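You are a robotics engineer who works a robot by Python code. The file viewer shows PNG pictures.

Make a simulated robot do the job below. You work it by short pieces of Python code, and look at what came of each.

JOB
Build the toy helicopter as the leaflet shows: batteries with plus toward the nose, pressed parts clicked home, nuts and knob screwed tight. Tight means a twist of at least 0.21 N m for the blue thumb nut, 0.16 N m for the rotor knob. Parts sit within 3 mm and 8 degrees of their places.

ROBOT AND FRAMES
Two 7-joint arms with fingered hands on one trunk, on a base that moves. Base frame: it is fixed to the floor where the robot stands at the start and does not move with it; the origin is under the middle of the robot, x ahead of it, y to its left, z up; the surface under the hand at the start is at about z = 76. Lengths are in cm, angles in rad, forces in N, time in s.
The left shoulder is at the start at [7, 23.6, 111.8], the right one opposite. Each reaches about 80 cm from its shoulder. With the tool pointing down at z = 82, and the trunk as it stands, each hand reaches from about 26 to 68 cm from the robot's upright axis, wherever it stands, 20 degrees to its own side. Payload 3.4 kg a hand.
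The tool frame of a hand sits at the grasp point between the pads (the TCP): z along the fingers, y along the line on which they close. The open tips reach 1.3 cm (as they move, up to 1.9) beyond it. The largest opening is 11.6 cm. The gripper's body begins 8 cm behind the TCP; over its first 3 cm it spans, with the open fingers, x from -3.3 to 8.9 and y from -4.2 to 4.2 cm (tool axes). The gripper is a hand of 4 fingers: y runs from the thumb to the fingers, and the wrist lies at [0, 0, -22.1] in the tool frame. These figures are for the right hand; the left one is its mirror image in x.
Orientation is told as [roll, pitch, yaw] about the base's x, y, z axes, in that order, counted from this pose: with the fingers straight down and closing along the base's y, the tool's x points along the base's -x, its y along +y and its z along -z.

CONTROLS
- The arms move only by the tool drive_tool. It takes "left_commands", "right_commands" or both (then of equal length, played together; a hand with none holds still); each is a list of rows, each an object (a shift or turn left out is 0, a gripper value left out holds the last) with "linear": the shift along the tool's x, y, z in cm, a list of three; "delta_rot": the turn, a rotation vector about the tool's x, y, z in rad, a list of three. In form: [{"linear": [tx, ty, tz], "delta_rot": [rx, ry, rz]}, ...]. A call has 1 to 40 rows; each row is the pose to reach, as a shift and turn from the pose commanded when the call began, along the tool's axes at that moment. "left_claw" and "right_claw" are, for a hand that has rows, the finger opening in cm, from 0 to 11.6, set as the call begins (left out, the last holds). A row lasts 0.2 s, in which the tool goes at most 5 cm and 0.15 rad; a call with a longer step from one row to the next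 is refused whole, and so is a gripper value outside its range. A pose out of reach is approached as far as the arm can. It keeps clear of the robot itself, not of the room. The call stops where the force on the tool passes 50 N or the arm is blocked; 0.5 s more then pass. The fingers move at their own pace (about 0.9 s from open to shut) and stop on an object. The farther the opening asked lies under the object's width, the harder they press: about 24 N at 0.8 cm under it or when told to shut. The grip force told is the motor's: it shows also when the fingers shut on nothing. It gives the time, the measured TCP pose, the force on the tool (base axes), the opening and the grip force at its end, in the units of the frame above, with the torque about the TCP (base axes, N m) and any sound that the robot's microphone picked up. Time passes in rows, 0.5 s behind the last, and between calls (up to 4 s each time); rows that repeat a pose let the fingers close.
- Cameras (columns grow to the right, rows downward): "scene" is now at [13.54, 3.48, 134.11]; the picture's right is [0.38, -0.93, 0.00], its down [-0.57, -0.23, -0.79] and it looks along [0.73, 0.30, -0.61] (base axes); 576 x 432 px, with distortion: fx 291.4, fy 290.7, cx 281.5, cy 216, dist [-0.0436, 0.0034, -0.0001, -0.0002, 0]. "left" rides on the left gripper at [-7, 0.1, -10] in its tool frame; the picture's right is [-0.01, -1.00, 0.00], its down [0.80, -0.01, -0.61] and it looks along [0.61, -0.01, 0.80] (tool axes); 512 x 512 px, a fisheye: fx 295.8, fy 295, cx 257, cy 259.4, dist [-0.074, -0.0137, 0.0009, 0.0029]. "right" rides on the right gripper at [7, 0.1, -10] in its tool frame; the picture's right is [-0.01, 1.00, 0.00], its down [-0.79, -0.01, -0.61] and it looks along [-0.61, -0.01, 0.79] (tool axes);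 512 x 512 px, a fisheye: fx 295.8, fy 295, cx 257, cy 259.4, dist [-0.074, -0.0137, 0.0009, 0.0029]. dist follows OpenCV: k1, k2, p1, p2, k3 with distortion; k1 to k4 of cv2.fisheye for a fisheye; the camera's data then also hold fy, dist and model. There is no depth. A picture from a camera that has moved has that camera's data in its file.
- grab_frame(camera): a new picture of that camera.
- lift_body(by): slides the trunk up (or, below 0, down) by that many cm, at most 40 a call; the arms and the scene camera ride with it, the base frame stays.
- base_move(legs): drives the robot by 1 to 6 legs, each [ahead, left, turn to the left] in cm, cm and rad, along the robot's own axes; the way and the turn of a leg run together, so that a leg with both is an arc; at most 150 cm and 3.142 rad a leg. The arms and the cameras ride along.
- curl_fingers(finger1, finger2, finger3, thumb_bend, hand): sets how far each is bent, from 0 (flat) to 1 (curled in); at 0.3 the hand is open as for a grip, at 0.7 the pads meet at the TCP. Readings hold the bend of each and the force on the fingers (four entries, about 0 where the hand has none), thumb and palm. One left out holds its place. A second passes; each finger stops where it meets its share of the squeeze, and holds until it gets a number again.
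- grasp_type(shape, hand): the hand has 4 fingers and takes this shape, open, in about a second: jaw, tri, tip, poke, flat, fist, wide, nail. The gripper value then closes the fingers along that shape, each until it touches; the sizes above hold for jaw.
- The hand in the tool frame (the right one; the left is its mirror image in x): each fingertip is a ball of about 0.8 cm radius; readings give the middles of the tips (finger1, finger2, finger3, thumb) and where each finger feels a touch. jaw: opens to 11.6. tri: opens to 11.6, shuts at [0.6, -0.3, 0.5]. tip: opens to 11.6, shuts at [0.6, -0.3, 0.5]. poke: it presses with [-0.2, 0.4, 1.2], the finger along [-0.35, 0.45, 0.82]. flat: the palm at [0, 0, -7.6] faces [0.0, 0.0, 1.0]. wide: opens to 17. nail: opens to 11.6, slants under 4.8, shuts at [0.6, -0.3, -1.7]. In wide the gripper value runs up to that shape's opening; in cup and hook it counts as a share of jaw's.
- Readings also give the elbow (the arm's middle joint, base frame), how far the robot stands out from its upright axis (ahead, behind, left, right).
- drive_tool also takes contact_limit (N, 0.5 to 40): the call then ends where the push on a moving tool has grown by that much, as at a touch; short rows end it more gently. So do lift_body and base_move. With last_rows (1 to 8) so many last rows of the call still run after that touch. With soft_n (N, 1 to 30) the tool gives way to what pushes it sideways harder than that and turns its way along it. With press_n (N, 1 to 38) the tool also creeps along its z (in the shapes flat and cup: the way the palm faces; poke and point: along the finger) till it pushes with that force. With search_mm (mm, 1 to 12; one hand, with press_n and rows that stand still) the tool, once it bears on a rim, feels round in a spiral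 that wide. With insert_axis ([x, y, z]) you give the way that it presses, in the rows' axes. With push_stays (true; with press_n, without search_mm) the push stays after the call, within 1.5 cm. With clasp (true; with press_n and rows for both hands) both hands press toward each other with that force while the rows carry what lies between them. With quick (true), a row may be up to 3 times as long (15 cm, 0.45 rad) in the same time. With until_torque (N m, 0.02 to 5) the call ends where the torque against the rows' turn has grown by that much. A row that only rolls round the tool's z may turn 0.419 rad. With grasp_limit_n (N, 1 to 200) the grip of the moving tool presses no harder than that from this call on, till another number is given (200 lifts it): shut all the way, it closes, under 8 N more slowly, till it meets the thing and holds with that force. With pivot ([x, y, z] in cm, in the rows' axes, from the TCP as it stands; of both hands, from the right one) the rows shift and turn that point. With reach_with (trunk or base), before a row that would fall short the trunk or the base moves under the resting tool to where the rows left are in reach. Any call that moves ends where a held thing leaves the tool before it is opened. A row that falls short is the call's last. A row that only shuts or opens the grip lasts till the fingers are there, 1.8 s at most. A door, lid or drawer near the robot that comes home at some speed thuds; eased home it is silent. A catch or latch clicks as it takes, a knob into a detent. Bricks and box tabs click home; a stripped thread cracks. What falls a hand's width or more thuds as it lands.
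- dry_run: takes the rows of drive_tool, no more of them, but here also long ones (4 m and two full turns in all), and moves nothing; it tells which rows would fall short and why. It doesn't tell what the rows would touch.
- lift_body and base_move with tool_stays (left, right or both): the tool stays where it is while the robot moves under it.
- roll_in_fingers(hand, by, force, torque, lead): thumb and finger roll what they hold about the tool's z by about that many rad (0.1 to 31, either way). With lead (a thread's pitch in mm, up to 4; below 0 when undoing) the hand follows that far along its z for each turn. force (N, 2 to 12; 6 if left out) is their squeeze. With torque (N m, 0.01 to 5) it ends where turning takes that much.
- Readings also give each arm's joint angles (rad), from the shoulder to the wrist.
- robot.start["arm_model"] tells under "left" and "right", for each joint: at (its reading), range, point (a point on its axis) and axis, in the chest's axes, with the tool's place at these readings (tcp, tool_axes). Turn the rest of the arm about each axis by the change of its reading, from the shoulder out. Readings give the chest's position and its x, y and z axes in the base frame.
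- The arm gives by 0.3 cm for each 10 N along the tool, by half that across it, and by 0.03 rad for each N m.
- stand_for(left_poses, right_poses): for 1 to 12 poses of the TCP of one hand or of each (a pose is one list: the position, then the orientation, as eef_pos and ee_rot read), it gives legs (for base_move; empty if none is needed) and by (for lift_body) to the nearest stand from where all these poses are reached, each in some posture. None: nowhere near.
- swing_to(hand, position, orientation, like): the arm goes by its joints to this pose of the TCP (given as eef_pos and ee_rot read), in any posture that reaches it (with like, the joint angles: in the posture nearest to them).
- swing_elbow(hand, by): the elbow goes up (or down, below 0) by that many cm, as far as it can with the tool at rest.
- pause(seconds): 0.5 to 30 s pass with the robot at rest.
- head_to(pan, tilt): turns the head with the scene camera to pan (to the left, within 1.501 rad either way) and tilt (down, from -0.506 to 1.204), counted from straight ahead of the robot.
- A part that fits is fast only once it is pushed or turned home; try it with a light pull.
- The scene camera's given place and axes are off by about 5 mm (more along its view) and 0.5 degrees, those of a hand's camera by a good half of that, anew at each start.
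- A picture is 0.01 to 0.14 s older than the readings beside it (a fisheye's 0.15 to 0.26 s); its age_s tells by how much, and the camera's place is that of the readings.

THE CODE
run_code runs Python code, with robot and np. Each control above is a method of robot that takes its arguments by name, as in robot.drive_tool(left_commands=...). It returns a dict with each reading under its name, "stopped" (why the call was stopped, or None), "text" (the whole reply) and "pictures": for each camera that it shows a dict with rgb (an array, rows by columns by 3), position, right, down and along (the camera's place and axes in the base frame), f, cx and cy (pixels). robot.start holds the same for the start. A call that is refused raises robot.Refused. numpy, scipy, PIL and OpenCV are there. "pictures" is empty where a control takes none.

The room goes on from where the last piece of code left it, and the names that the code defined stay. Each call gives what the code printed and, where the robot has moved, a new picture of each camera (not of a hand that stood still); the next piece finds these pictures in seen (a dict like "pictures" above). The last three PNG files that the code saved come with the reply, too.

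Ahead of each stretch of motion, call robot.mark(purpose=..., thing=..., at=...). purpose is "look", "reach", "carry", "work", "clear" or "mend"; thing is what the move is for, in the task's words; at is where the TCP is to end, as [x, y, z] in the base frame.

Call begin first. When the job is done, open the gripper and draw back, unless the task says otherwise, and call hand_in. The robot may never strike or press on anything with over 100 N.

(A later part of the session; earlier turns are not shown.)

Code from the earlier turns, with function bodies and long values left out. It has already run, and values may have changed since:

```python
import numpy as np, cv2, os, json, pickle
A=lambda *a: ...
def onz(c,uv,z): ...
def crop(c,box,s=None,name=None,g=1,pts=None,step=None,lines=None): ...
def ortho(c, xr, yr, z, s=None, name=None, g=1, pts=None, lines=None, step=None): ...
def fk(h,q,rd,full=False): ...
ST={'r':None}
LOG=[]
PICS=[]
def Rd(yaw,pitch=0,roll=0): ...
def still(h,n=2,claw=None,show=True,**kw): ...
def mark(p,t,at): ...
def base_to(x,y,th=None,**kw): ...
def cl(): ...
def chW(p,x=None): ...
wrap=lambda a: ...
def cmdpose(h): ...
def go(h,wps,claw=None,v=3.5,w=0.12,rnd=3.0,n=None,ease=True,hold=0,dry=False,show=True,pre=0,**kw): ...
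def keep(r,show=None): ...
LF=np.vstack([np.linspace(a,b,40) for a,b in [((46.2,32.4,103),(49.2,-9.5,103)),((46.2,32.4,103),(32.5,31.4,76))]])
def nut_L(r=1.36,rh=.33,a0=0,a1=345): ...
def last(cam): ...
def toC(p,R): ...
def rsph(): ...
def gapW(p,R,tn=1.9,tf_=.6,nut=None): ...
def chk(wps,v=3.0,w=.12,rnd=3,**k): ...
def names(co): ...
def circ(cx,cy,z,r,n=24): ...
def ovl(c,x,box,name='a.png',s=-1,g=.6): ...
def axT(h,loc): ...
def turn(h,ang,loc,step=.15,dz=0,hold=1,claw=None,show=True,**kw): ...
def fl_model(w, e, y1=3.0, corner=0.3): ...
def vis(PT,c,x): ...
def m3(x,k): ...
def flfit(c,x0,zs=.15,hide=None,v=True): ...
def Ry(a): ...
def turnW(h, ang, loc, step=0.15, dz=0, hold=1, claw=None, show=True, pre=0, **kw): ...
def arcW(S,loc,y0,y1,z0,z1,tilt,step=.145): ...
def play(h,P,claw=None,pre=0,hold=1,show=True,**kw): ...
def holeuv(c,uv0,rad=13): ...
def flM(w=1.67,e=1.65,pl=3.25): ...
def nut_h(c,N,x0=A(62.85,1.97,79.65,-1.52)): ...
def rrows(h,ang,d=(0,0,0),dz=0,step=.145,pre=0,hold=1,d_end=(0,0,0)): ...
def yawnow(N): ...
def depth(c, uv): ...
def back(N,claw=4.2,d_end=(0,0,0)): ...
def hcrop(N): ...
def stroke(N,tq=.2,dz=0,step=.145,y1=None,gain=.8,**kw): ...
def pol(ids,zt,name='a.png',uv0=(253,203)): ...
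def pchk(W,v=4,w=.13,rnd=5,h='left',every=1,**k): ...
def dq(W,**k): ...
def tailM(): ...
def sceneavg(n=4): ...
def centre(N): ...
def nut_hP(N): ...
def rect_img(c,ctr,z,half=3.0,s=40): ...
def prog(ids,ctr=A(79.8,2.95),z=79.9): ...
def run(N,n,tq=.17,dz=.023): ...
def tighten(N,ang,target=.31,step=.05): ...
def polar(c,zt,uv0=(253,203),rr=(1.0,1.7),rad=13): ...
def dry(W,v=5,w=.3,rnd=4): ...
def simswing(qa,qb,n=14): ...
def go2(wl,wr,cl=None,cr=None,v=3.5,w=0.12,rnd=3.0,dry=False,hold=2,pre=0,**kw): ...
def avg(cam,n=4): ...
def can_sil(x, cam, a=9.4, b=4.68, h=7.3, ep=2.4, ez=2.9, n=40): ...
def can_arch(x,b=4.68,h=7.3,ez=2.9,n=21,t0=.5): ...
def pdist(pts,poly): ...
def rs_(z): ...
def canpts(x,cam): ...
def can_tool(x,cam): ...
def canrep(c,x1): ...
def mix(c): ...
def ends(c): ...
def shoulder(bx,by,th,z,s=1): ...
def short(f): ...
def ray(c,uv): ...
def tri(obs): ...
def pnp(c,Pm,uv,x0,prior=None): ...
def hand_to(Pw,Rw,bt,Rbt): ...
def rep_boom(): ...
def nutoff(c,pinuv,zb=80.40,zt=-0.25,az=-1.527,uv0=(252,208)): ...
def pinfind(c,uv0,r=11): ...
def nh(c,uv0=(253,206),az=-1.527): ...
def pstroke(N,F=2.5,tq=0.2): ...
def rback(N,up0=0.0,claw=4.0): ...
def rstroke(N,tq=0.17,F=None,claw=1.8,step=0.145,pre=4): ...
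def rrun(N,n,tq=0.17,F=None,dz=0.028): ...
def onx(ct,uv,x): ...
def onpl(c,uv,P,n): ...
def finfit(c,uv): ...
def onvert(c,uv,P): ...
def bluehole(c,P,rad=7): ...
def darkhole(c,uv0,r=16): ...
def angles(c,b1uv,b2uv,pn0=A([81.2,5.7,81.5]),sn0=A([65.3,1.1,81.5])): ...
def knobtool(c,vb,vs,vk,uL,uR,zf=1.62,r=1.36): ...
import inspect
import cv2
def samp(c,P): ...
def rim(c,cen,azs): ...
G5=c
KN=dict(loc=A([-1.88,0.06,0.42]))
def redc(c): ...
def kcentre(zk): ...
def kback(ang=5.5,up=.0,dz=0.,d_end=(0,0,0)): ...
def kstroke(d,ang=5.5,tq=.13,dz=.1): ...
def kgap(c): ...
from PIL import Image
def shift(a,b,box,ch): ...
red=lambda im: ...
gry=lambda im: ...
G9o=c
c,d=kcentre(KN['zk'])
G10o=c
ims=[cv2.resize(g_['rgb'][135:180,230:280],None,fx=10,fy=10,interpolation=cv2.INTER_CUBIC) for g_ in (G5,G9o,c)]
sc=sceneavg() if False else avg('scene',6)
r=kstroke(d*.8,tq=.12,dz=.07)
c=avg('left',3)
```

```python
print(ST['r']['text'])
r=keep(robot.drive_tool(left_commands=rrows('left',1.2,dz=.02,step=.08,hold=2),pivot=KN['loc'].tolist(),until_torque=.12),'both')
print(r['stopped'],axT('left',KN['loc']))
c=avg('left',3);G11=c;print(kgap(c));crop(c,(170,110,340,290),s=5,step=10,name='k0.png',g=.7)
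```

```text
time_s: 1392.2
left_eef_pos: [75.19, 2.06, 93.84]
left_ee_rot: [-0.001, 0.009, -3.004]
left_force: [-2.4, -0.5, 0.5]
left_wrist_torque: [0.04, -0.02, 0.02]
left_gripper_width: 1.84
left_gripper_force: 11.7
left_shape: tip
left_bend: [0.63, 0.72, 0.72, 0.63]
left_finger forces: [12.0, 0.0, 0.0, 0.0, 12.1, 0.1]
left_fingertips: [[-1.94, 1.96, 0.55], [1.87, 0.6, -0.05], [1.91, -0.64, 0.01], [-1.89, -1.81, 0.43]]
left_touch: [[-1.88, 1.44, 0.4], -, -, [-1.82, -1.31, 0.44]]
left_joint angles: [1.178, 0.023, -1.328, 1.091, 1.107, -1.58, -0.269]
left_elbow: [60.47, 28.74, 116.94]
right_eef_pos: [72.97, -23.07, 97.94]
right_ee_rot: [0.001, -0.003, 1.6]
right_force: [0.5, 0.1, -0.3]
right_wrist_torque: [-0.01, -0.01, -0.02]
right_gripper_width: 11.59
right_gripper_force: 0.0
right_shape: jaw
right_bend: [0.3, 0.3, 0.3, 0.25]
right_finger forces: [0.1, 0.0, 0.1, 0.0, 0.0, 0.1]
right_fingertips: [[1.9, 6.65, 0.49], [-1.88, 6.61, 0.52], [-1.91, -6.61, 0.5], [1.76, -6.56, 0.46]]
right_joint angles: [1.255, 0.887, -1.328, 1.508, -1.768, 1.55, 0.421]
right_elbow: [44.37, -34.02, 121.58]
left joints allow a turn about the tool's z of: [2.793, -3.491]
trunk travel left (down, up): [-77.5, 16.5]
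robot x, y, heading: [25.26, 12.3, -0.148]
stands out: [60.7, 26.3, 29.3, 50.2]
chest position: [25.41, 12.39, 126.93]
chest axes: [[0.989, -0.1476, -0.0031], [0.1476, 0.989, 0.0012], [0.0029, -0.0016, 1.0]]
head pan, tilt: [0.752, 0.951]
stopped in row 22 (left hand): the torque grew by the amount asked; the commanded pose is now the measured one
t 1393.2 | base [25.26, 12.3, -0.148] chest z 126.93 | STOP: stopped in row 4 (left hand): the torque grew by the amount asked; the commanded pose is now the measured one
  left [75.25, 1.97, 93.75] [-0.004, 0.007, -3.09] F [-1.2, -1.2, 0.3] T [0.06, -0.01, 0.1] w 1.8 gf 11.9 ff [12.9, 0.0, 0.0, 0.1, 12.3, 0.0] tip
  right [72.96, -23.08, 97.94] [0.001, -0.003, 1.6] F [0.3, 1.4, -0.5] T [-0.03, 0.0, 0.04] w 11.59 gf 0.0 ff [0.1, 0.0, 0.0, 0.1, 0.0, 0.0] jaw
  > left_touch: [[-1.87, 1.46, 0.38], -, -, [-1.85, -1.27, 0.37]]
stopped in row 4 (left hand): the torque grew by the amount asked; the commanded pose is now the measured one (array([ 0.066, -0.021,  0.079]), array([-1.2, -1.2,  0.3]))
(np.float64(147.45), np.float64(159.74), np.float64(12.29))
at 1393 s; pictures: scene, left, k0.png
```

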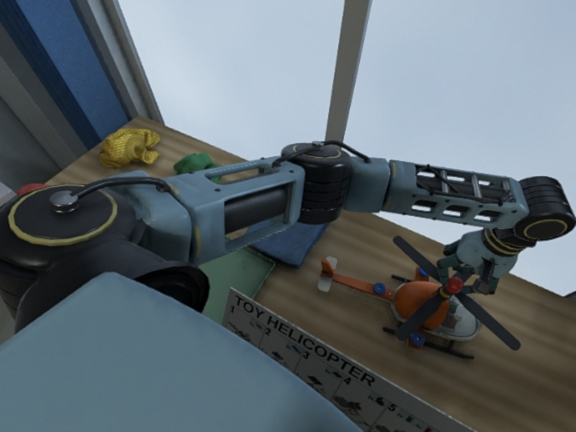

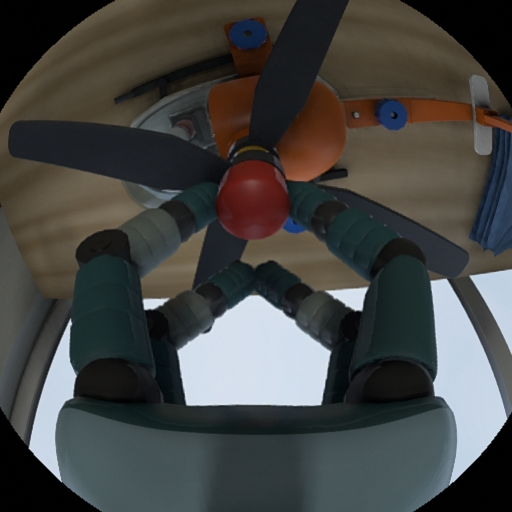

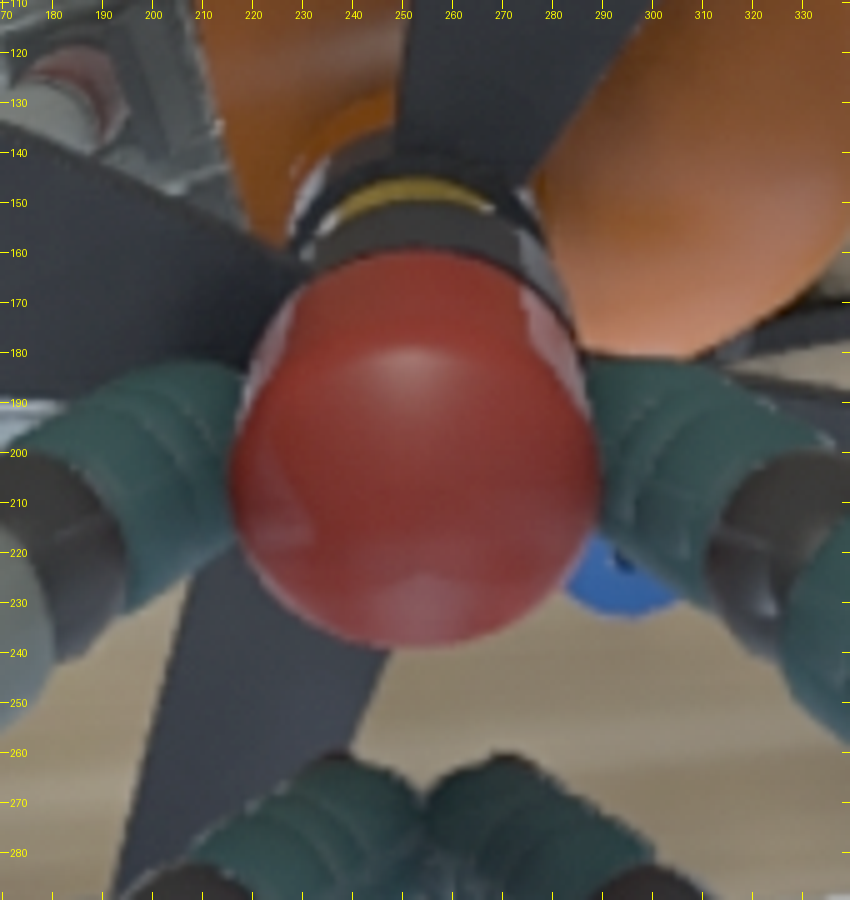

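```python
c=G10o
crop(c,(0,0,512,360),s=2,step=20,name='k0.png',g=.7)
crop(G11,(0,0,512,360),s=2,step=20,name='k1.png',g=.6)
sc=avg('scene',6)
crop(sc,(380,220,540,370),s=6,step=10,name='k2.png',g=.7)
```

```text
at 1393 s; pictures: k0.png, k1.png, k2.png
```

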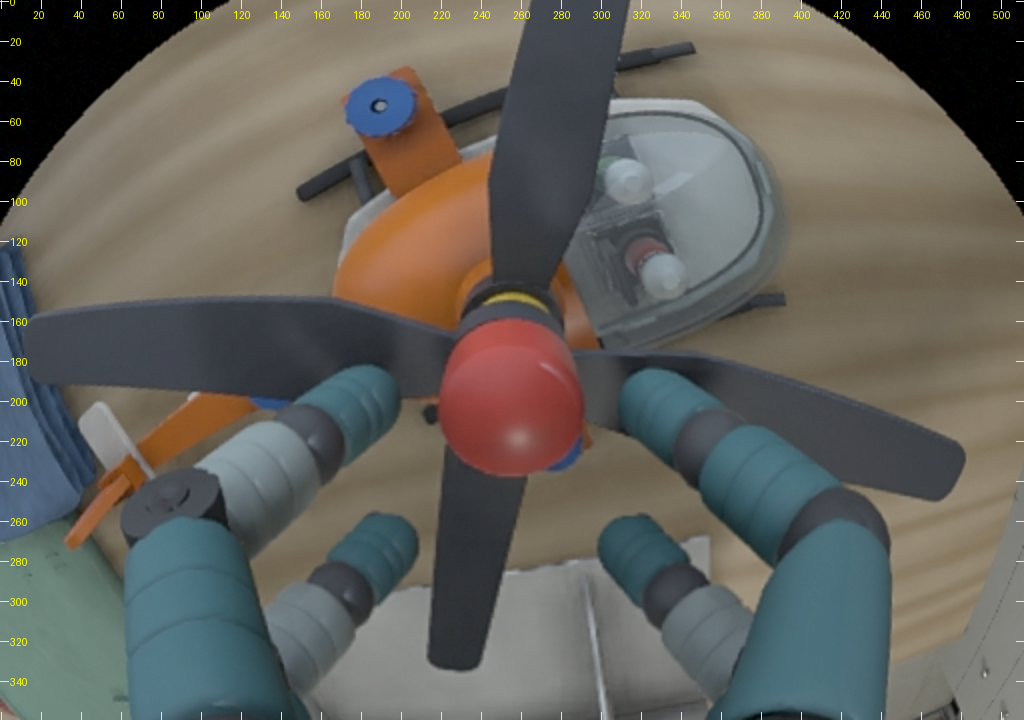

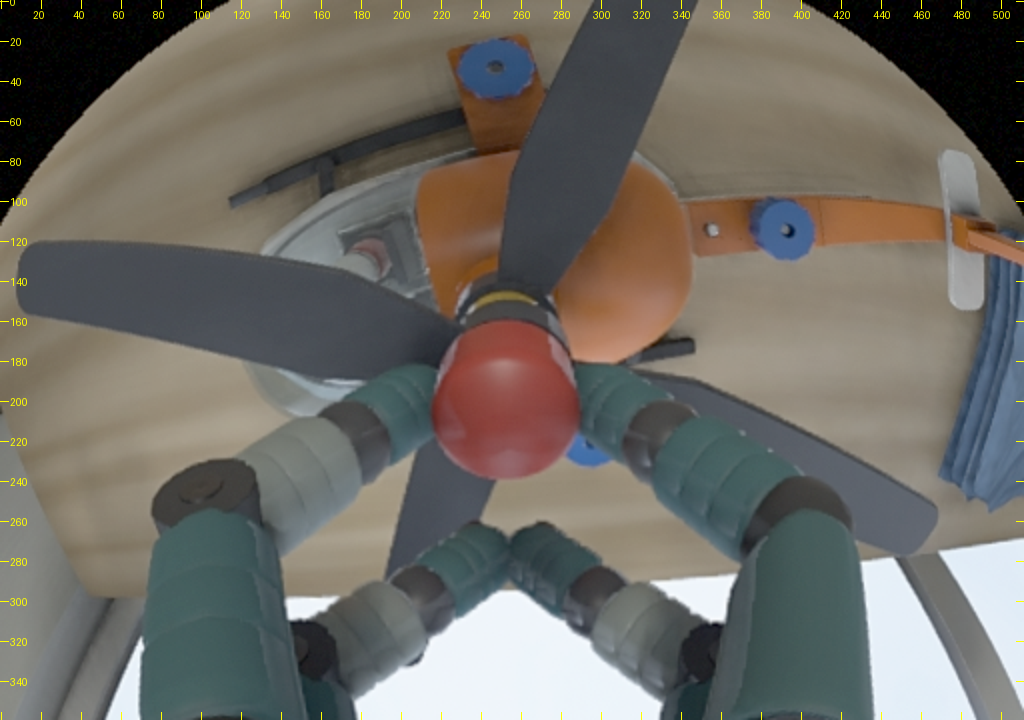

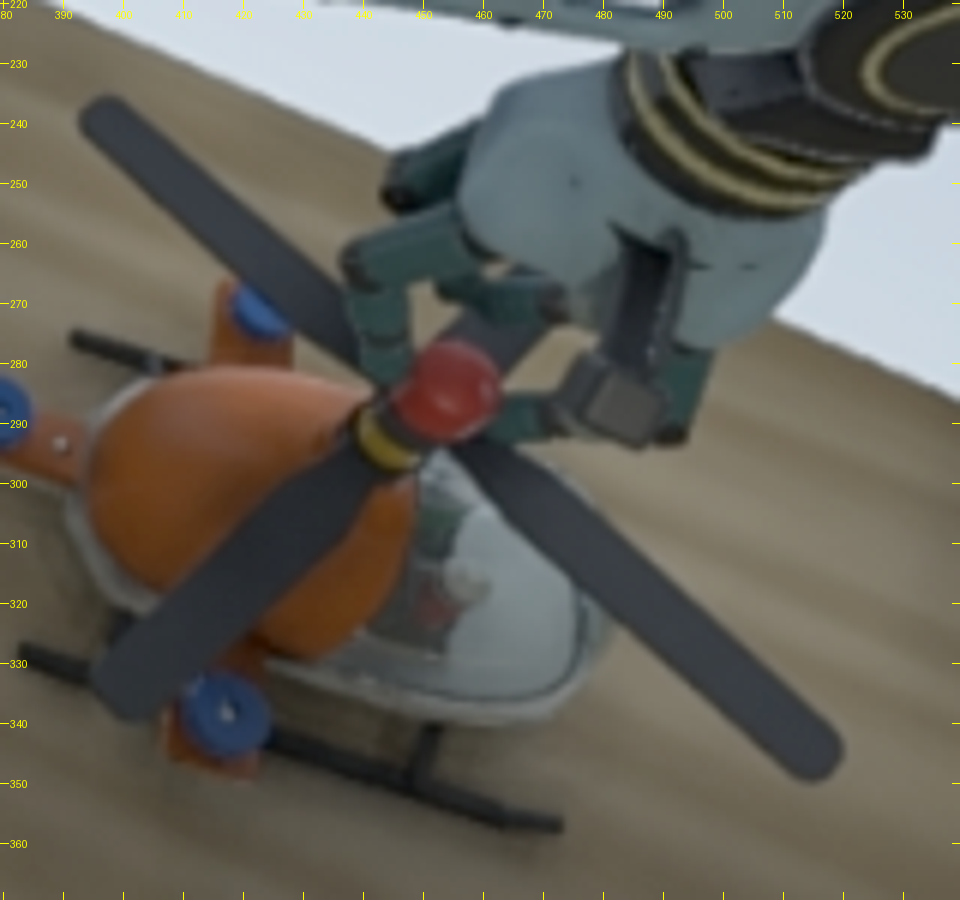

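```python
c=G11
SN=onz(c,(247,33),81.5);PN=onz(c,(294.5,221),81.5);d=PN-SN;azh=np.arctan2(d[1],d[0])-np.pi/2
e=onz(c,A([(8.5,139),(462,267)]),92.1);d=e[0]-e[1];b2=np.arctan2(d[1],d[0])
e=onz(c,A([(214,275),(320,0)]),89.1);d=e[0]-e[1];b1=np.arctan2(d[1],d[0])
print(azh,np.degrees(wrap(b1-azh)),np.degrees(wrap(b2-azh)))
SC0=sc
mark('work','rotor knob',ST['r']['left_eef_pos'])
r=still('left',5,claw=0,grasp_limit_n=24,show=False);t0=axT('left',KN['loc'])[0][2];print('before',t0,r['left_finger forces'],r['left_mean force'],r['left_wrist_torque'])
r=keep(robot.drive_tool(left_commands=rrows('left',.8,step=.04,hold=2),pivot=KN['loc'].tolist(),until_torque=float(max(.23-t0,.08))),'both');print(r['stopped'],axT('left',KN['loc']))
c=avg('left',3);G12=c;crop(c,(170,110,340,290),s=5,step=10,name='k0.png',g=.7)
```

```text
-1.2734703698069316 57.51839846868202 -32.602737189822236
before 0.168 [24.5, 0.0, 0.0, 0.0, 25.1, 0.1] [-1.61, -0.26, -0.07] [-0.01, -0.01, 0.17]
t 1396.3 | base [25.26, 12.3, -0.148] chest z 126.93 | STOP: stopped in row 4 (left hand): the torque grew by the amount asked; the commanded pose is now the measured one
  left [75.31, 1.73, 93.87] [-0.004, 0.003, 3.091] F [-1.3, 0.1, 0.5] T [-0.04, -0.06, 0.21] w 1.79 gf 23.6 ff [25.6, 0.0, 0.0, 0.0, 26.2, 0.0] tip
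  right [72.97, -23.09, 97.94] [0.001, -0.003, 1.6] F [-0.4, -0.5, 0.2] T [0.03, -0.02, 0.0] w 11.59 gf 0.0 ff [0.0, 0.1, 0.1, 0.0, 0.1, 0.0] jaw
  > left_touch: [[-1.97, 1.34, 0.38], -, -, [-1.78, -1.31, 0.36]]
stopped in row 4 (left hand): the torque grew by the amount asked; the commanded pose is now the measured one (array([-0.041, -0.075,  0.211]), array([-1.3,  0.1,  0.5]))
at 1396 s; pictures: scene, left, k0.png
```

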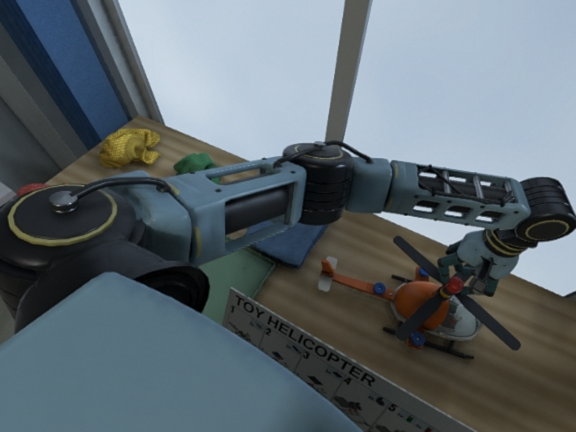

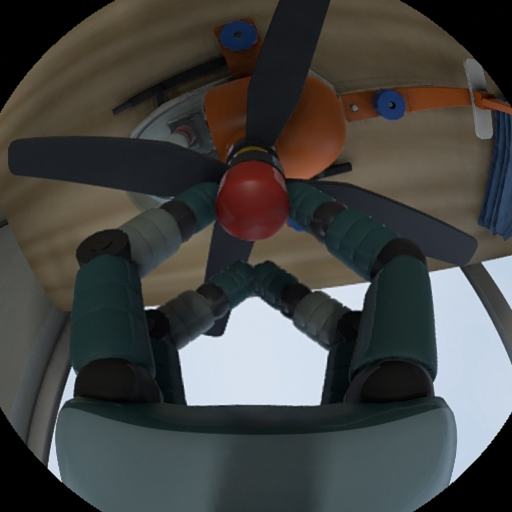

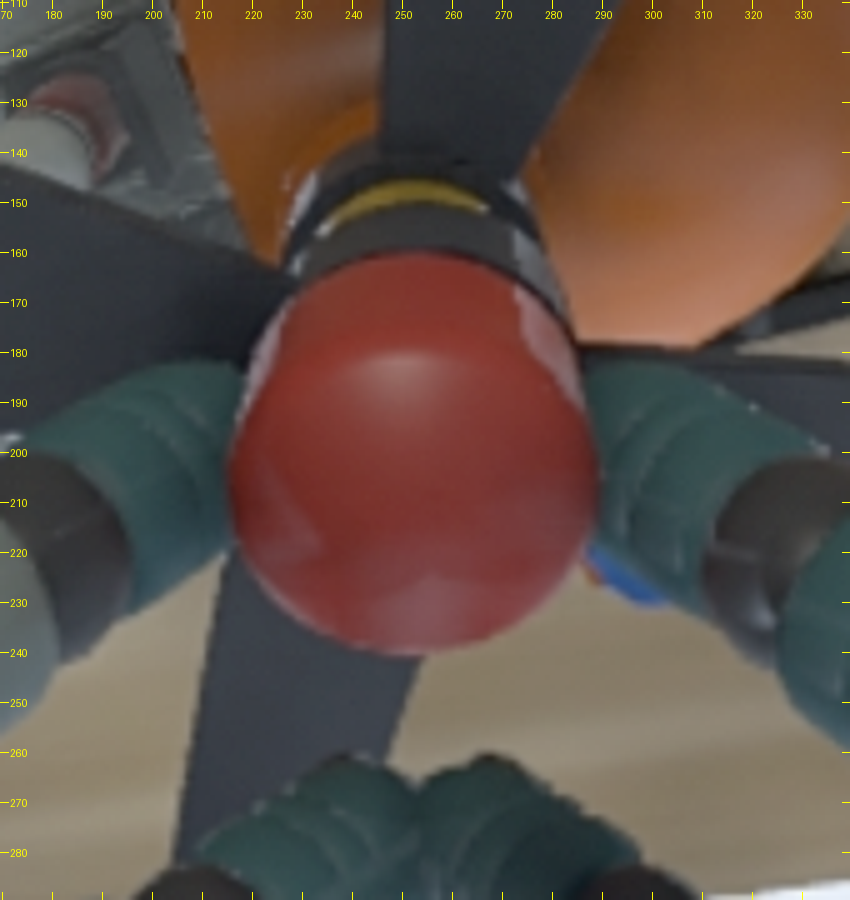

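```python
TT=[]
for k in range(3):
    r=keep(robot.pause(seconds=.5),None);TT.append(axT('left',KN['loc'])[0][2]);print(r['left_wrist_torque'],r.get('left_mean force'),r['right_wrist_torque'],[l for l in r['text'].split('\n') if 'heard' in l])
print(TT,np.mean(TT))
sc=avg('scene',6)
print('heli',shift(SC0,sc,(395,328,480,362),gry),'blade2',shift(SC0,sc,(490,320,525,355),gry),'blade1',shift(SC0,sc,(392,318,412,342),gry),'tail',shift(SC0,sc,(312,252,345,296),gry))
```

```text
[-0.02, 0.0, 0.22] [-1.18, 0.61, 0.01] [-0.01, 0.03, -0.01] []
[-0.05, 0.0, 0.21] [-0.74, 0.24, -0.13] [0.0, 0.0, 0.02] []
[-0.03, -0.02, 0.18] [-0.49, 0.02, -0.36] [-0.02, 0.02, 0.03] []
[np.float64(0.231), np.float64(0.214), np.float64(0.18)] 0.20833333333333334
heli (array([0.04, 0.07]), np.float64(0.003)) blade2 (array([0.03, 0.05]), np.float64(0.001)) blade1 (array([ 0.05, -0.03]), np.float64(0.014)) tail (array([ 0.01, -0.23]), np.float64(0.008))
at 1398 s; pictures: scene
```

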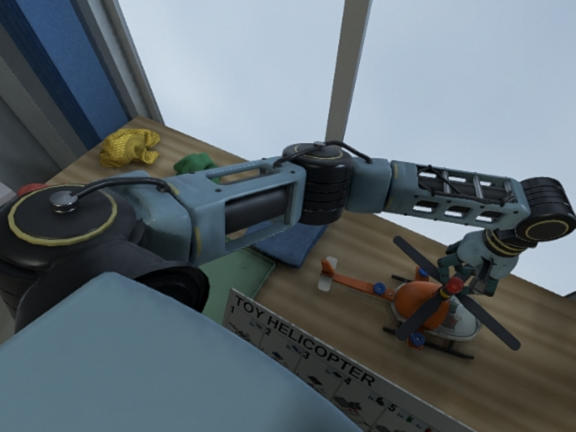

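```python
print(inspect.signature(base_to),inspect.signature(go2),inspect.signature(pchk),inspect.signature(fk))
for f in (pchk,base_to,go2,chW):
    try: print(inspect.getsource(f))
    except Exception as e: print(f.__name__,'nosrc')
print(robot.start['text'][:1800])
yaw=np.pi/2+.08
ps=[[42.9,87.0,77.9,0,0,yaw],[41.6,103.6,77.9,0,0,yaw],[41.6,103.0,88,0,0,yaw]]
print(robot.stand_for(left_poses=ps))
print(LF)
```

```text
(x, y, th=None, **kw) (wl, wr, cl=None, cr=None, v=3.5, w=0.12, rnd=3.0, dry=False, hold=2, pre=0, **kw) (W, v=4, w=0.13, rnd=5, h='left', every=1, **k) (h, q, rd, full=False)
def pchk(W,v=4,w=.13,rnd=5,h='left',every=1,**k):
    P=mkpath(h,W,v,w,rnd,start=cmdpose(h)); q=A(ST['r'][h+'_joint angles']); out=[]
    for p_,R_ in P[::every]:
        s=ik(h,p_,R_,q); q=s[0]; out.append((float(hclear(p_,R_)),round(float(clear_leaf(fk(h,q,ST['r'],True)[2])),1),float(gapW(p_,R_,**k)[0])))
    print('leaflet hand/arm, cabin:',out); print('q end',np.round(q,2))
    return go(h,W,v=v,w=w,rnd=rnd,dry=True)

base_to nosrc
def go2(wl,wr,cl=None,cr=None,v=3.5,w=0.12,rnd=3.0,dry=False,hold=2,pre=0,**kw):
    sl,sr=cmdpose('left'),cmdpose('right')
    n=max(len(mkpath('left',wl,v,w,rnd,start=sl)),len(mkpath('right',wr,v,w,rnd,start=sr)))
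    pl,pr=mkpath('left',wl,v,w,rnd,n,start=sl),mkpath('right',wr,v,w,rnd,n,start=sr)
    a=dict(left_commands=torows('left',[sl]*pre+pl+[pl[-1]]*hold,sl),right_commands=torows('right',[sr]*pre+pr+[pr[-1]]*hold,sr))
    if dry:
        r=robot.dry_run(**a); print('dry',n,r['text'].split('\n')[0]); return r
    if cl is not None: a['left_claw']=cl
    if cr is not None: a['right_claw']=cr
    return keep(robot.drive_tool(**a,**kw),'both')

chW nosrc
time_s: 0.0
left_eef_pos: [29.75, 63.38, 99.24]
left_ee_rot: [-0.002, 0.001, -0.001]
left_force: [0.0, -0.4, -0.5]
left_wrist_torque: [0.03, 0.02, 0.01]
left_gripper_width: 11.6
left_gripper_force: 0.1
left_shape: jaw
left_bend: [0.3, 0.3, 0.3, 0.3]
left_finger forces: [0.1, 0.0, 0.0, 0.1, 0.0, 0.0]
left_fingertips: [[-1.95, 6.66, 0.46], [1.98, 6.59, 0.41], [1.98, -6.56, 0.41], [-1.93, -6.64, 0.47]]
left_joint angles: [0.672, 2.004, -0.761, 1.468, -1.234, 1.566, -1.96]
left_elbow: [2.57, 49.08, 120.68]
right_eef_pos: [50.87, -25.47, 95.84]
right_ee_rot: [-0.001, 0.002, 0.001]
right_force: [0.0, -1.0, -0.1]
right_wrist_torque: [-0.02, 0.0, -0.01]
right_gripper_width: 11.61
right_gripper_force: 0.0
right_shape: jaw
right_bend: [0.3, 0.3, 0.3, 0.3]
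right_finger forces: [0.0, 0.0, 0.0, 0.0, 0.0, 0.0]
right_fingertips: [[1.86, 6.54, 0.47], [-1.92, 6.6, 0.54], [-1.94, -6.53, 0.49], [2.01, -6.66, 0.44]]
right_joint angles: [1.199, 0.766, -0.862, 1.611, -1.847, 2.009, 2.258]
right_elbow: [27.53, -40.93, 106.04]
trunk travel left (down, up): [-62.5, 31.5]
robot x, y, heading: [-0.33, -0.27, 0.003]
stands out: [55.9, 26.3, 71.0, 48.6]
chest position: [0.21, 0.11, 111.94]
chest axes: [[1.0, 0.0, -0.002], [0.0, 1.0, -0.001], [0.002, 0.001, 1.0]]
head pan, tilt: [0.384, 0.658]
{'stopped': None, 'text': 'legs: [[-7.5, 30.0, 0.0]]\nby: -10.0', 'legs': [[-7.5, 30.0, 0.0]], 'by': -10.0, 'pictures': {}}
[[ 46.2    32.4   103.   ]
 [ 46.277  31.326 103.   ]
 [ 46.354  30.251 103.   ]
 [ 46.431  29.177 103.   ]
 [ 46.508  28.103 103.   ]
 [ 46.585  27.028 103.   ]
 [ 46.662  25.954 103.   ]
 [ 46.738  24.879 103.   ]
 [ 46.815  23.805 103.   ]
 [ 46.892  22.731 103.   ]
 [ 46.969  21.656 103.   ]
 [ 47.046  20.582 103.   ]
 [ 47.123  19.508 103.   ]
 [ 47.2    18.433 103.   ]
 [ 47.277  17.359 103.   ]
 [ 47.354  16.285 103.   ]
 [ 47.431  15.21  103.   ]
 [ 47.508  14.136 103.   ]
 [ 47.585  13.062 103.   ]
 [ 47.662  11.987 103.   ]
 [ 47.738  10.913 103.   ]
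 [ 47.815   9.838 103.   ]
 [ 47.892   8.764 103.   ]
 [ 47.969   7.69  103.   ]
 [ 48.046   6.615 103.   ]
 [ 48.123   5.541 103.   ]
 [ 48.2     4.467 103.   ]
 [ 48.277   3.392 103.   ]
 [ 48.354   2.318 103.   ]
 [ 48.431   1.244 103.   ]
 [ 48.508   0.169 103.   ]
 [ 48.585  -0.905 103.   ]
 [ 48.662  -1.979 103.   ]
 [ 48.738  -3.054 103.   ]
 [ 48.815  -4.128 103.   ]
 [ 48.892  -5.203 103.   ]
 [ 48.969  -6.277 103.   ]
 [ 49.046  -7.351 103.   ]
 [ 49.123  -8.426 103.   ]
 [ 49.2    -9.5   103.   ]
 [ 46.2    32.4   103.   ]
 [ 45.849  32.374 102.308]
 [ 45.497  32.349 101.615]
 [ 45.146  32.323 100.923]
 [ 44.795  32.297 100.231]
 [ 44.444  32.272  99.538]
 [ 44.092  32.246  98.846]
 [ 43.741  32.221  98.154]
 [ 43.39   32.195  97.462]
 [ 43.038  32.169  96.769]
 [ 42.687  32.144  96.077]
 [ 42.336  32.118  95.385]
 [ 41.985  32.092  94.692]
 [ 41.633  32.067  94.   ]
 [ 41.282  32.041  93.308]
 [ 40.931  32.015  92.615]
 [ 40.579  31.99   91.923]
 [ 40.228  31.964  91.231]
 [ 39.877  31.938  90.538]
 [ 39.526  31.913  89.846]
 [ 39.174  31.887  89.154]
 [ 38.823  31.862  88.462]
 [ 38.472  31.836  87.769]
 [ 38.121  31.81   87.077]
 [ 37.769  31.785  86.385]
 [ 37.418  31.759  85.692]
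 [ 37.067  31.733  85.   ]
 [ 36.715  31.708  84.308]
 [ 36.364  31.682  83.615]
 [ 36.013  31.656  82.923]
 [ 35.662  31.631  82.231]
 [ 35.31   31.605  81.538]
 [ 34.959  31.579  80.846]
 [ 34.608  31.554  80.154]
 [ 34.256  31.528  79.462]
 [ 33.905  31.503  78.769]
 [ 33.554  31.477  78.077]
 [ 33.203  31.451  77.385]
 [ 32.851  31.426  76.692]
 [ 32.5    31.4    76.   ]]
at 1398 s; pictures: scene
```

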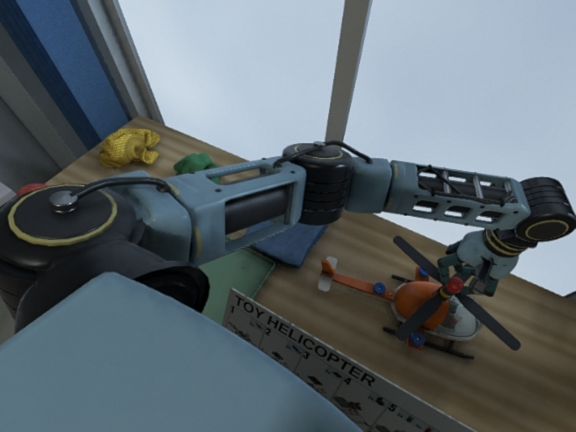

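```python
p,R=cmdpose('left')
mark('clear','rotor knob',[75.0,2.5,103])
r=go('left',[(p+A([0,0,3.0]),R),(p+A([-.3,.8,9.0]),R)],claw=6.0,v=1.6,pre=3,hold=1,grasp_limit_n=200)
c=avg('left',4);G13=c
crop(c,(0,0,512,330),s=2,step=20,name='k0.png',g=.6)
y0=3.091
WL=[(A([72.,15,107]),Rd(3.5)),(A([64.,42,105]),Rd(4.2)),(A([56.8,57.6,97]),Rd(4.64))]
WR=[(A([57.2,-30.9,114]),Rd(1.3))]
pchk(WL,every=2)
go2(WL,WR,dry=True,v=4,w=.13,rnd=6)
```

```text
t 1401.3 | base [25.26, 12.3, -0.148] chest z 126.93 
  left [75.13, 2.56, 102.63] [-0.006, 0.004, 3.087] F [-0.7, 1.0, -0.2] T [0.01, 0.01, 0.0] w 5.97 gf 0.0 ff [0.0, 0.0, 0.0, 0.0, 0.0, 0.0] tip
    tips [[-1.88, 3.75, 0.49], [1.88, 3.8, 0.42], [1.89, -3.79, 0.41], [-1.92, -3.76, 0.42]] q [1.295, 0.054, -1.232, 1.208, 1.183, -1.761, -0.412] elb [61.37, 29.92, 120.34]
leaflet hand/arm, cabin: [(18.5, 20.5, 8.9), (18.7, 20.5, 13.7), (18.3, 21.2, 19.2), (17.1, 22.9, 25.2), (15.4, 25.3, 30.9), (15.0, 26.3, 36.5), (14.2, 26.3, 41.5), (15.9, 26.3, 46.5), (17.8, 26.3, 48.5)]
q end [ 0.87  2.11 -1.39  2.17  1.62 -1.02  0.15]
dry 17 every row is in reach
dry 17 every row is in reach
at 1401 s; pictures: scene, left, k0.png
```

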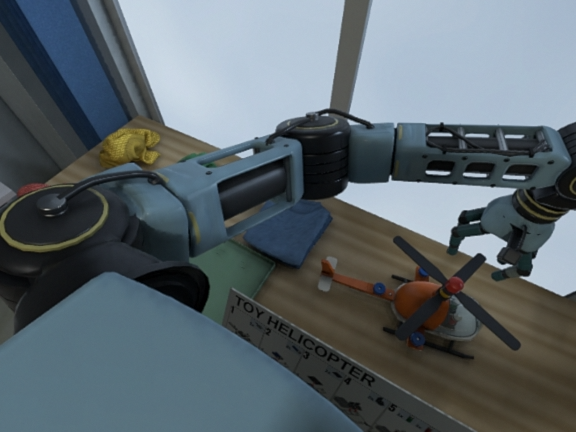

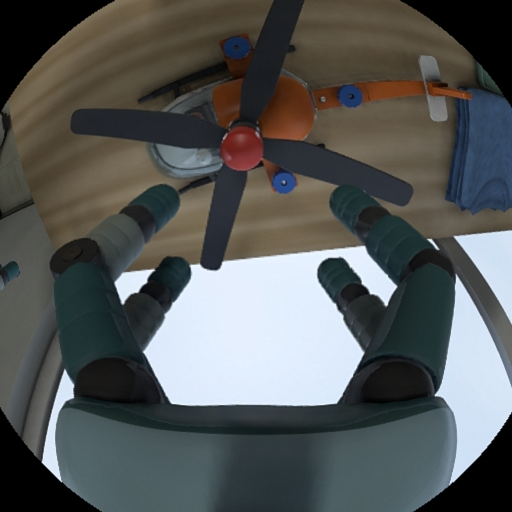

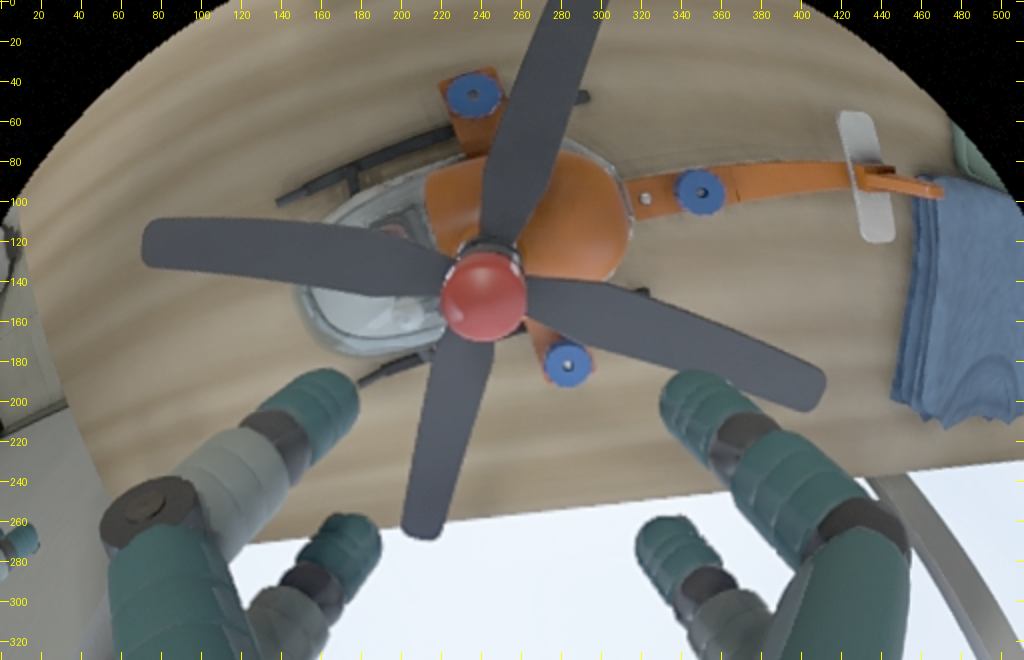

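```python
c=G13
SN=onz(c,(236,46.5),81.5);PN=onz(c,(283.5,182),81.5);d=PN-SN;azh=np.arctan2(d[1],d[0])-np.pi/2
e=onz(c,A([(70.5,121),(408.5,194.5)]),92.1);d=e[0]-e[1];b2=np.arctan2(d[1],d[0]);print(np.linalg.norm(d))
e=onz(c,A([(210,269),(288,0)]),89.1);d=e[0]-e[1];b1=np.arctan2(d[1],d[0])
print(azh,np.degrees(wrap(b1-azh)),np.degrees(wrap(b2-azh)),SN,PN)
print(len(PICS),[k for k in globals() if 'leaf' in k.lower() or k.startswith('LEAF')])
import glob,os
print(sorted(glob.glob('*.png'),key=os.path.getmtime)[:60])
```

```text
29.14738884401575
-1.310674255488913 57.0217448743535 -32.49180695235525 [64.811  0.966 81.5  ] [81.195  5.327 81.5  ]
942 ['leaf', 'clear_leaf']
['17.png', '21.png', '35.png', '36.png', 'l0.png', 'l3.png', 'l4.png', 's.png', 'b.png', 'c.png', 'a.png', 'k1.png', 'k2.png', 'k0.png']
at 1401 s; pictures: none, as the robot has not moved
```

```python
mark('reach','tray (to slide it back)',[43,86,92])
r=go2(WL,WR,cl=5.0,v=4,w=.13,rnd=6,hold=1)
print(cl())
```

```text
t 1406.0 | base [25.26, 12.3, -0.148] chest z 126.65 
  left [56.53, 57.68, 96.97] [0.003, -0.001, -1.644] F [0.8, 0.6, 0.6] T [-0.03, -0.05, 0.03] w 4.97 gf 0.1 ff [0.1, 0.1, 0.0, 0.0, 0.0, 0.0] tip
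  right [57.14, -30.65, 114.16] [0.004, 0.005, 1.293] F [-0.3, -0.6, 0.1] T [-0.01, 0.0, -0.03] w 11.59 gf 0.0 ff [0.0, 0.0, 0.1, 0.1, 0.1, 0.1] jaw
26.2
at 1406 s; pictures: scene, right, left
```

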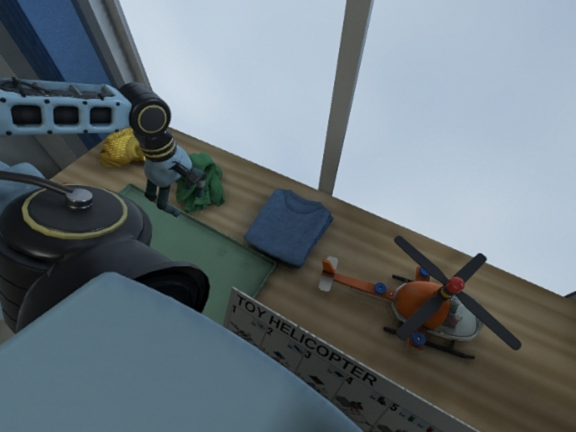

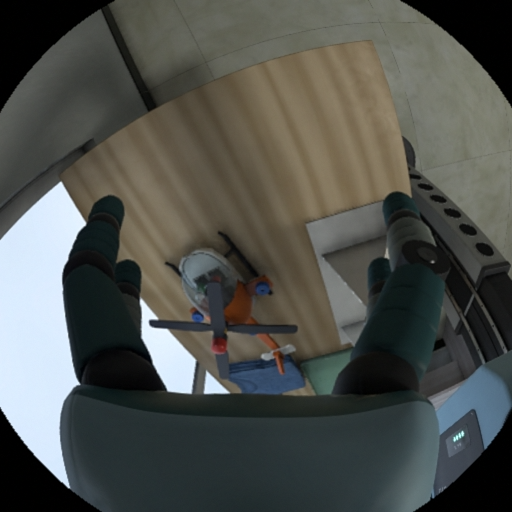

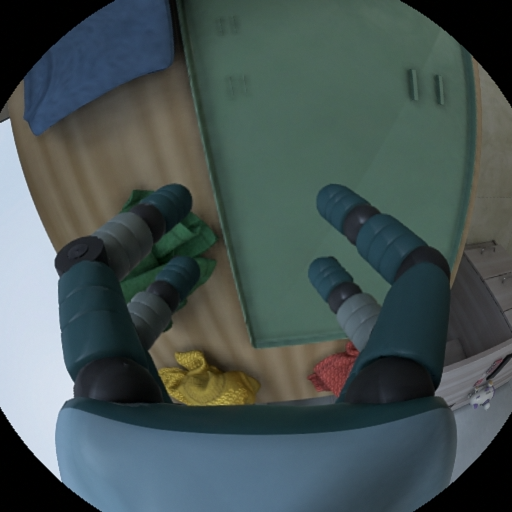

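```python
c=avg('left',4);G14=c
S0=robot.start['pictures'];print(S0.keys())
print([ (i,PICS[i][0] if isinstance(PICS[i],(tuple,list)) else list(PICS[i].keys())[:20]) for i in range(2)])
a=np.hstack([cv2.resize(S0['scene']['rgb'],(1024,768)),cv2.resize(S0['left']['rgb'],(768,768))])
Image.fromarray(a).save('k0.png')
ortho(c,(20,80),(35,125),77.0,s=9,g=.7,step=5)
print(onz(c,(253,346),77.7),onz(c,(178,0),77.7),onz(c,(476,130),77.7),onz(c,(350,339),77.7))
```

```text
dict_keys(['scene', 'right', 'left'])
[(0, ['position', 'right', 'down', 'along', 'f', 'cx', 'cy', 'fy', 'dist', 'model', 'age_s', 'rgb', 'cam', 'rd', 'id']), (1, ['position', 'right', 'down', 'along', 'f', 'cx', 'cy', 'fy', 'dist', 'model', 'age_s', 'rgb', 'cam', 'rd', 'id'])]
[59.236 91.699 77.7  ] [63.113 40.128 77.7  ] [28.176 54.106 77.7  ] [42.313 91.738 77.7  ]
at 1406 s; pictures: k0.png
```

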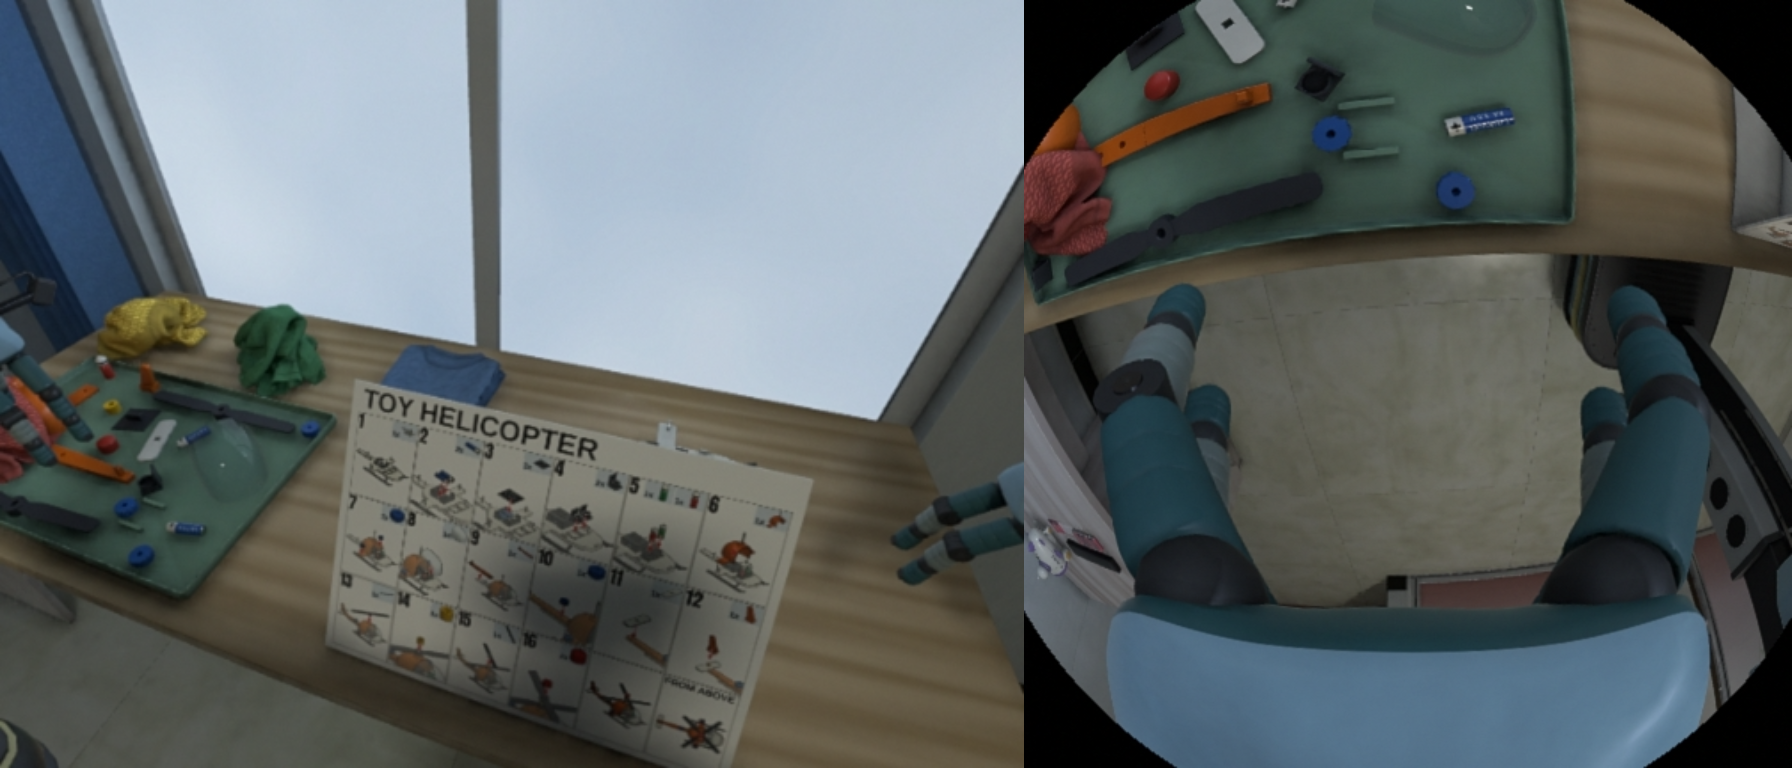

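```python
print(ST['r']['left_joint angles'],ST['r']['left_elbow'])
yw=-np.pi/2+.08
W=[(A([46.0,60.0,85]),Rd(yw)),(A([44.6,60.5,79.0]),Rd(yw))]
pchk(W+[(A([44.6,60.5,77.7]),Rd(yw)),(A([43.35,76.05,77.7]),Rd(yw)),(A([43.35,76.05,95]),Rd(yw))],rnd=.5,every=2)
print(type(LOG),len(LOG));print(LOG[0] if len(LOG) else None)
```

```text
[1.033, 2.108, -1.494, 2.176, 1.58, -1.094, 0.152] [29.56, 61.13, 132.75]
leaflet hand/arm, cabin: [(17.4, 26.2, 48.5), (17.3, 26.2, 48.9), (18.3, 26.2, 49.9), (21.0, 26.2, 51.6), (28.6, 26.2, 58.7), (34.4, 26.2, 64.5), (34.2, 26.2, 65.8), (34.2, 26.2, 67.5)]
q end [ 1.16  2.29 -1.85  1.66  1.83 -0.98 -0.52]
dry 16 every row is in reach
<class 'list'> 1395
{'stopped': None, 'text': 'time_s: 0.0\nleft_eef_pos: [29.75, 63.38, 99.24]\nleft_ee_rot: [-0.002, 0.001, -0.001]\nleft_force: [0.0, -0.4, -0.5]\nleft_wrist_torque: [0.03, 0.02, 0.01]\nleft_gripper_width: 11.6\nleft_gripper_force: 0.1\nleft_shape: jaw\nleft_bend: [0.3, 0.3, 0.3, 0.3]\nleft_finger forces: [0.1, 0.0, 0.0, 0.1, 0.0, 0.0]\nleft_fingertips: [[-1.95, 6.66, 0.46], [1.98, 6.59, 0.41], [1.98, -6.56, 0.41], [-1.93, -6.64, 0.47]]\nleft_joint angles: [0.672, 2.004, -0.761, 1.468, -1.234, 1.566, -1.96]\nleft_elbow: [2.57, 49.08, 120.68]\nright_eef_pos: [50.87, -25.47, 95.84]\nright_ee_rot: [-0.001, 0.002, 0.001]\nright_force: [0.0, -1.0, -0.1]\nright_wrist_torque: [-0.02, 0.0, -0.01]\nright_gripper_width: 11.61\nright_gripper_force: 0.0\nright_shape: jaw\nright_bend: [0.3, 0.3, 0.3, 0.3]\nright_finger forces: [0.0, 0.0, 0.0, 0.0, 0.0, 0.0]\nright_fingertips: [[1.86, 6.54, 0.47], [-1.92, 6.6, 0.54], [-1.94, -6.53, 0.49], [2.01, -6.66, 0.44]]\nright_joint angles: [1.199, 0.766, -0.862, 1.611, -1.847, 2.009, 2.258]\nright_elbow: [27.53, -40.93, 106.04]\ntrunk travel left (down, up): [-62.5,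 31.5]\nrobot x, y, heading: [-0.33, -0.27, 0.003]\nstands out: [55.9, 26.3, 71.0, 48.6]\nchest position: [0.21, 0.11, 111.94]\nchest axes: [[1.0, 0.0, -0.002], [0.0, 1.0, -0.001], [0.002, 0.001, 1.0]]\nhead pan, tilt: [0.384, 0.658]', 'time_s': 0.0, 'left_eef_pos': [29.75, 63.38, 99.24], 'left_ee_rot': [-0.002, 0.001, -0.001], 'left_force': [0.0, -0.4, -0.5], 'left_wrist_torque': [0.03, 0.02, 0.01], 'left_gripper_width': 11.6, 'left_gripper_force': 0.1, 'left_shape': 'jaw', 'left_bend': [0.3, 0.3, 0.3, 0.3], 'left_finger forces': [0.1, 0.0, 0.0, 0.1, 0.0, 0.0], 'left_fingertips': [[-1.95, 6.66, 0.46], [1.98, 6.59, 0.41], [1.98, -6.56, 0.41], [-1.93, -6.64, 0.47]], 'left_joint angles': [0.672, 2.004, -0.761, 1.468, -1.234, 1.566, -1.96], 'left_elbow': [2.57, 49.08, 120.68], 'right_eef_pos': [50.87, -25.47, 95.84], 'right_ee_rot': [-0.001, 0.002, 0.001], 'right_force': [0.0, -1.0, -0.1], 'right_wrist_torque': [-0.02, 0.0, -0.01], 'right_gripper_width': 11.61, 'right_gripper_force': 0.0, 'right_shape': 'jaw', 'right_bend': [0.3, 0.3, 0.3, 0.3], 'right_finger forces': [0.0, 0.0, 0.0, 0.0, 0.0, 0.0], 'right_fingertips': [[1.86, 6.54, 0.47], [-1.92, 6.6, 0.54], [-1.94, -6.53, 0.49], [2.01, -6.66, 0.44]], 'right_joint angles': [1.199, 0.766, -0.862, 1.611, -1.847, 2.009, 2.258], 'right_elbow': [27.53, -40.93, 106.04], 'trunk travel left (down, up)': [-62.5, 31.5], 'robot x, y, heading': [-0.33, -0.27, 0.003], 'stands out': [55.9, 26.3, 71.0, 48.6], 'chest position': [0.21, 0.11, 111.94], 'chest axes': [[1.0, 0.0, -0.002], [0.0, 1.0, -0.001], [0.002, 0.001, 1.0]], 'head pan, tilt': [0.384, 0.658], 'arm_model': {'left': {'at': [0.67248, 2.00277, -0.76027, 1.46835, -1.2343, 1.56521, -1.96053], 'range': [[-1.15192, 2.96706], [-0.40143, 2.56563], [-2.56563, 2.56563], [0.03491, 2.51327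], [-2.86234, 2.86234], [-2.00713, 2.00713], [-3.00197, 3.00197]], 'point': [[6.78, 16.81, 0.04], [6.78, 23.5, 0.05], [4.63, 30.94, 2.74], [2.37, 49.15, 8.91], [10.32, 55.35, 9.84], [29.41, 63.19, 9.79], [29.43, 63.19, 4.29]], 'axis': [[0.0, -1.0, -0.001], [0.7811, -0.0006, 0.6245], [0.2615, -0.9078, -0.328], [-0.1274, 0.3044, -0.944], [-0.925, -0.3799, 0.0023], [-0.3799, 0.925, -0.0003], [-0.0031, -0.0009, 1.0]], 'slides': [False, False, False, False, False, False, False], 'tcp': [29.48, 63.21, -12.35], 'tool_axes': [[-1.0, 0.0, -0.0031], [0.0, 1.0, 0.0009], [0.0031, 0.0009, -1.0]]}, 'right': {'at': [1.19834, 0.76585, -0.86167, 1.61129, -1.84603, 2.0094, 2.25863], 'range': [[-1.15192, 2.96706], [-0.40143, 2.56563], [-2.56563, 2.56563], [0.03491, 2.51327], [-2.86234, 2.86234], [-2.00713, 2.00713], [-3.00197, 3.00197]], 'point': [[6.78, -17.03, 0.01], [6.78, -23.72, 0.0], [12.29, -29.41, -2.15], [27.23, -41.1, -5.96], [36.02, -37.45, -2.51], [50.44, -25.6, 6.31], [50.45, -25.59, 0.81]], 'axis': [[0.0, -1.0, -0.001], [-0.362, 0.0009, -0.9322], [0.6719, -0.6929, -0.2616], [-0.146, -0.4702, 0.8704], [0.6982, 0.5743, 0.4274], [-0.6348, 0.7727, -0.0012], [0.003, 0.001, -1.0]], 'slides': [False, False, False, False, False, False, False], 'tcp': [50.5, -25.57, -15.83], 'tool_axes': [[-1.0, 0.0001, -0.003], [0.0001, 1.0, 0.001], [0.003, 0.001, -1.0]]}}}
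at 1406 s; pictures: scene
```

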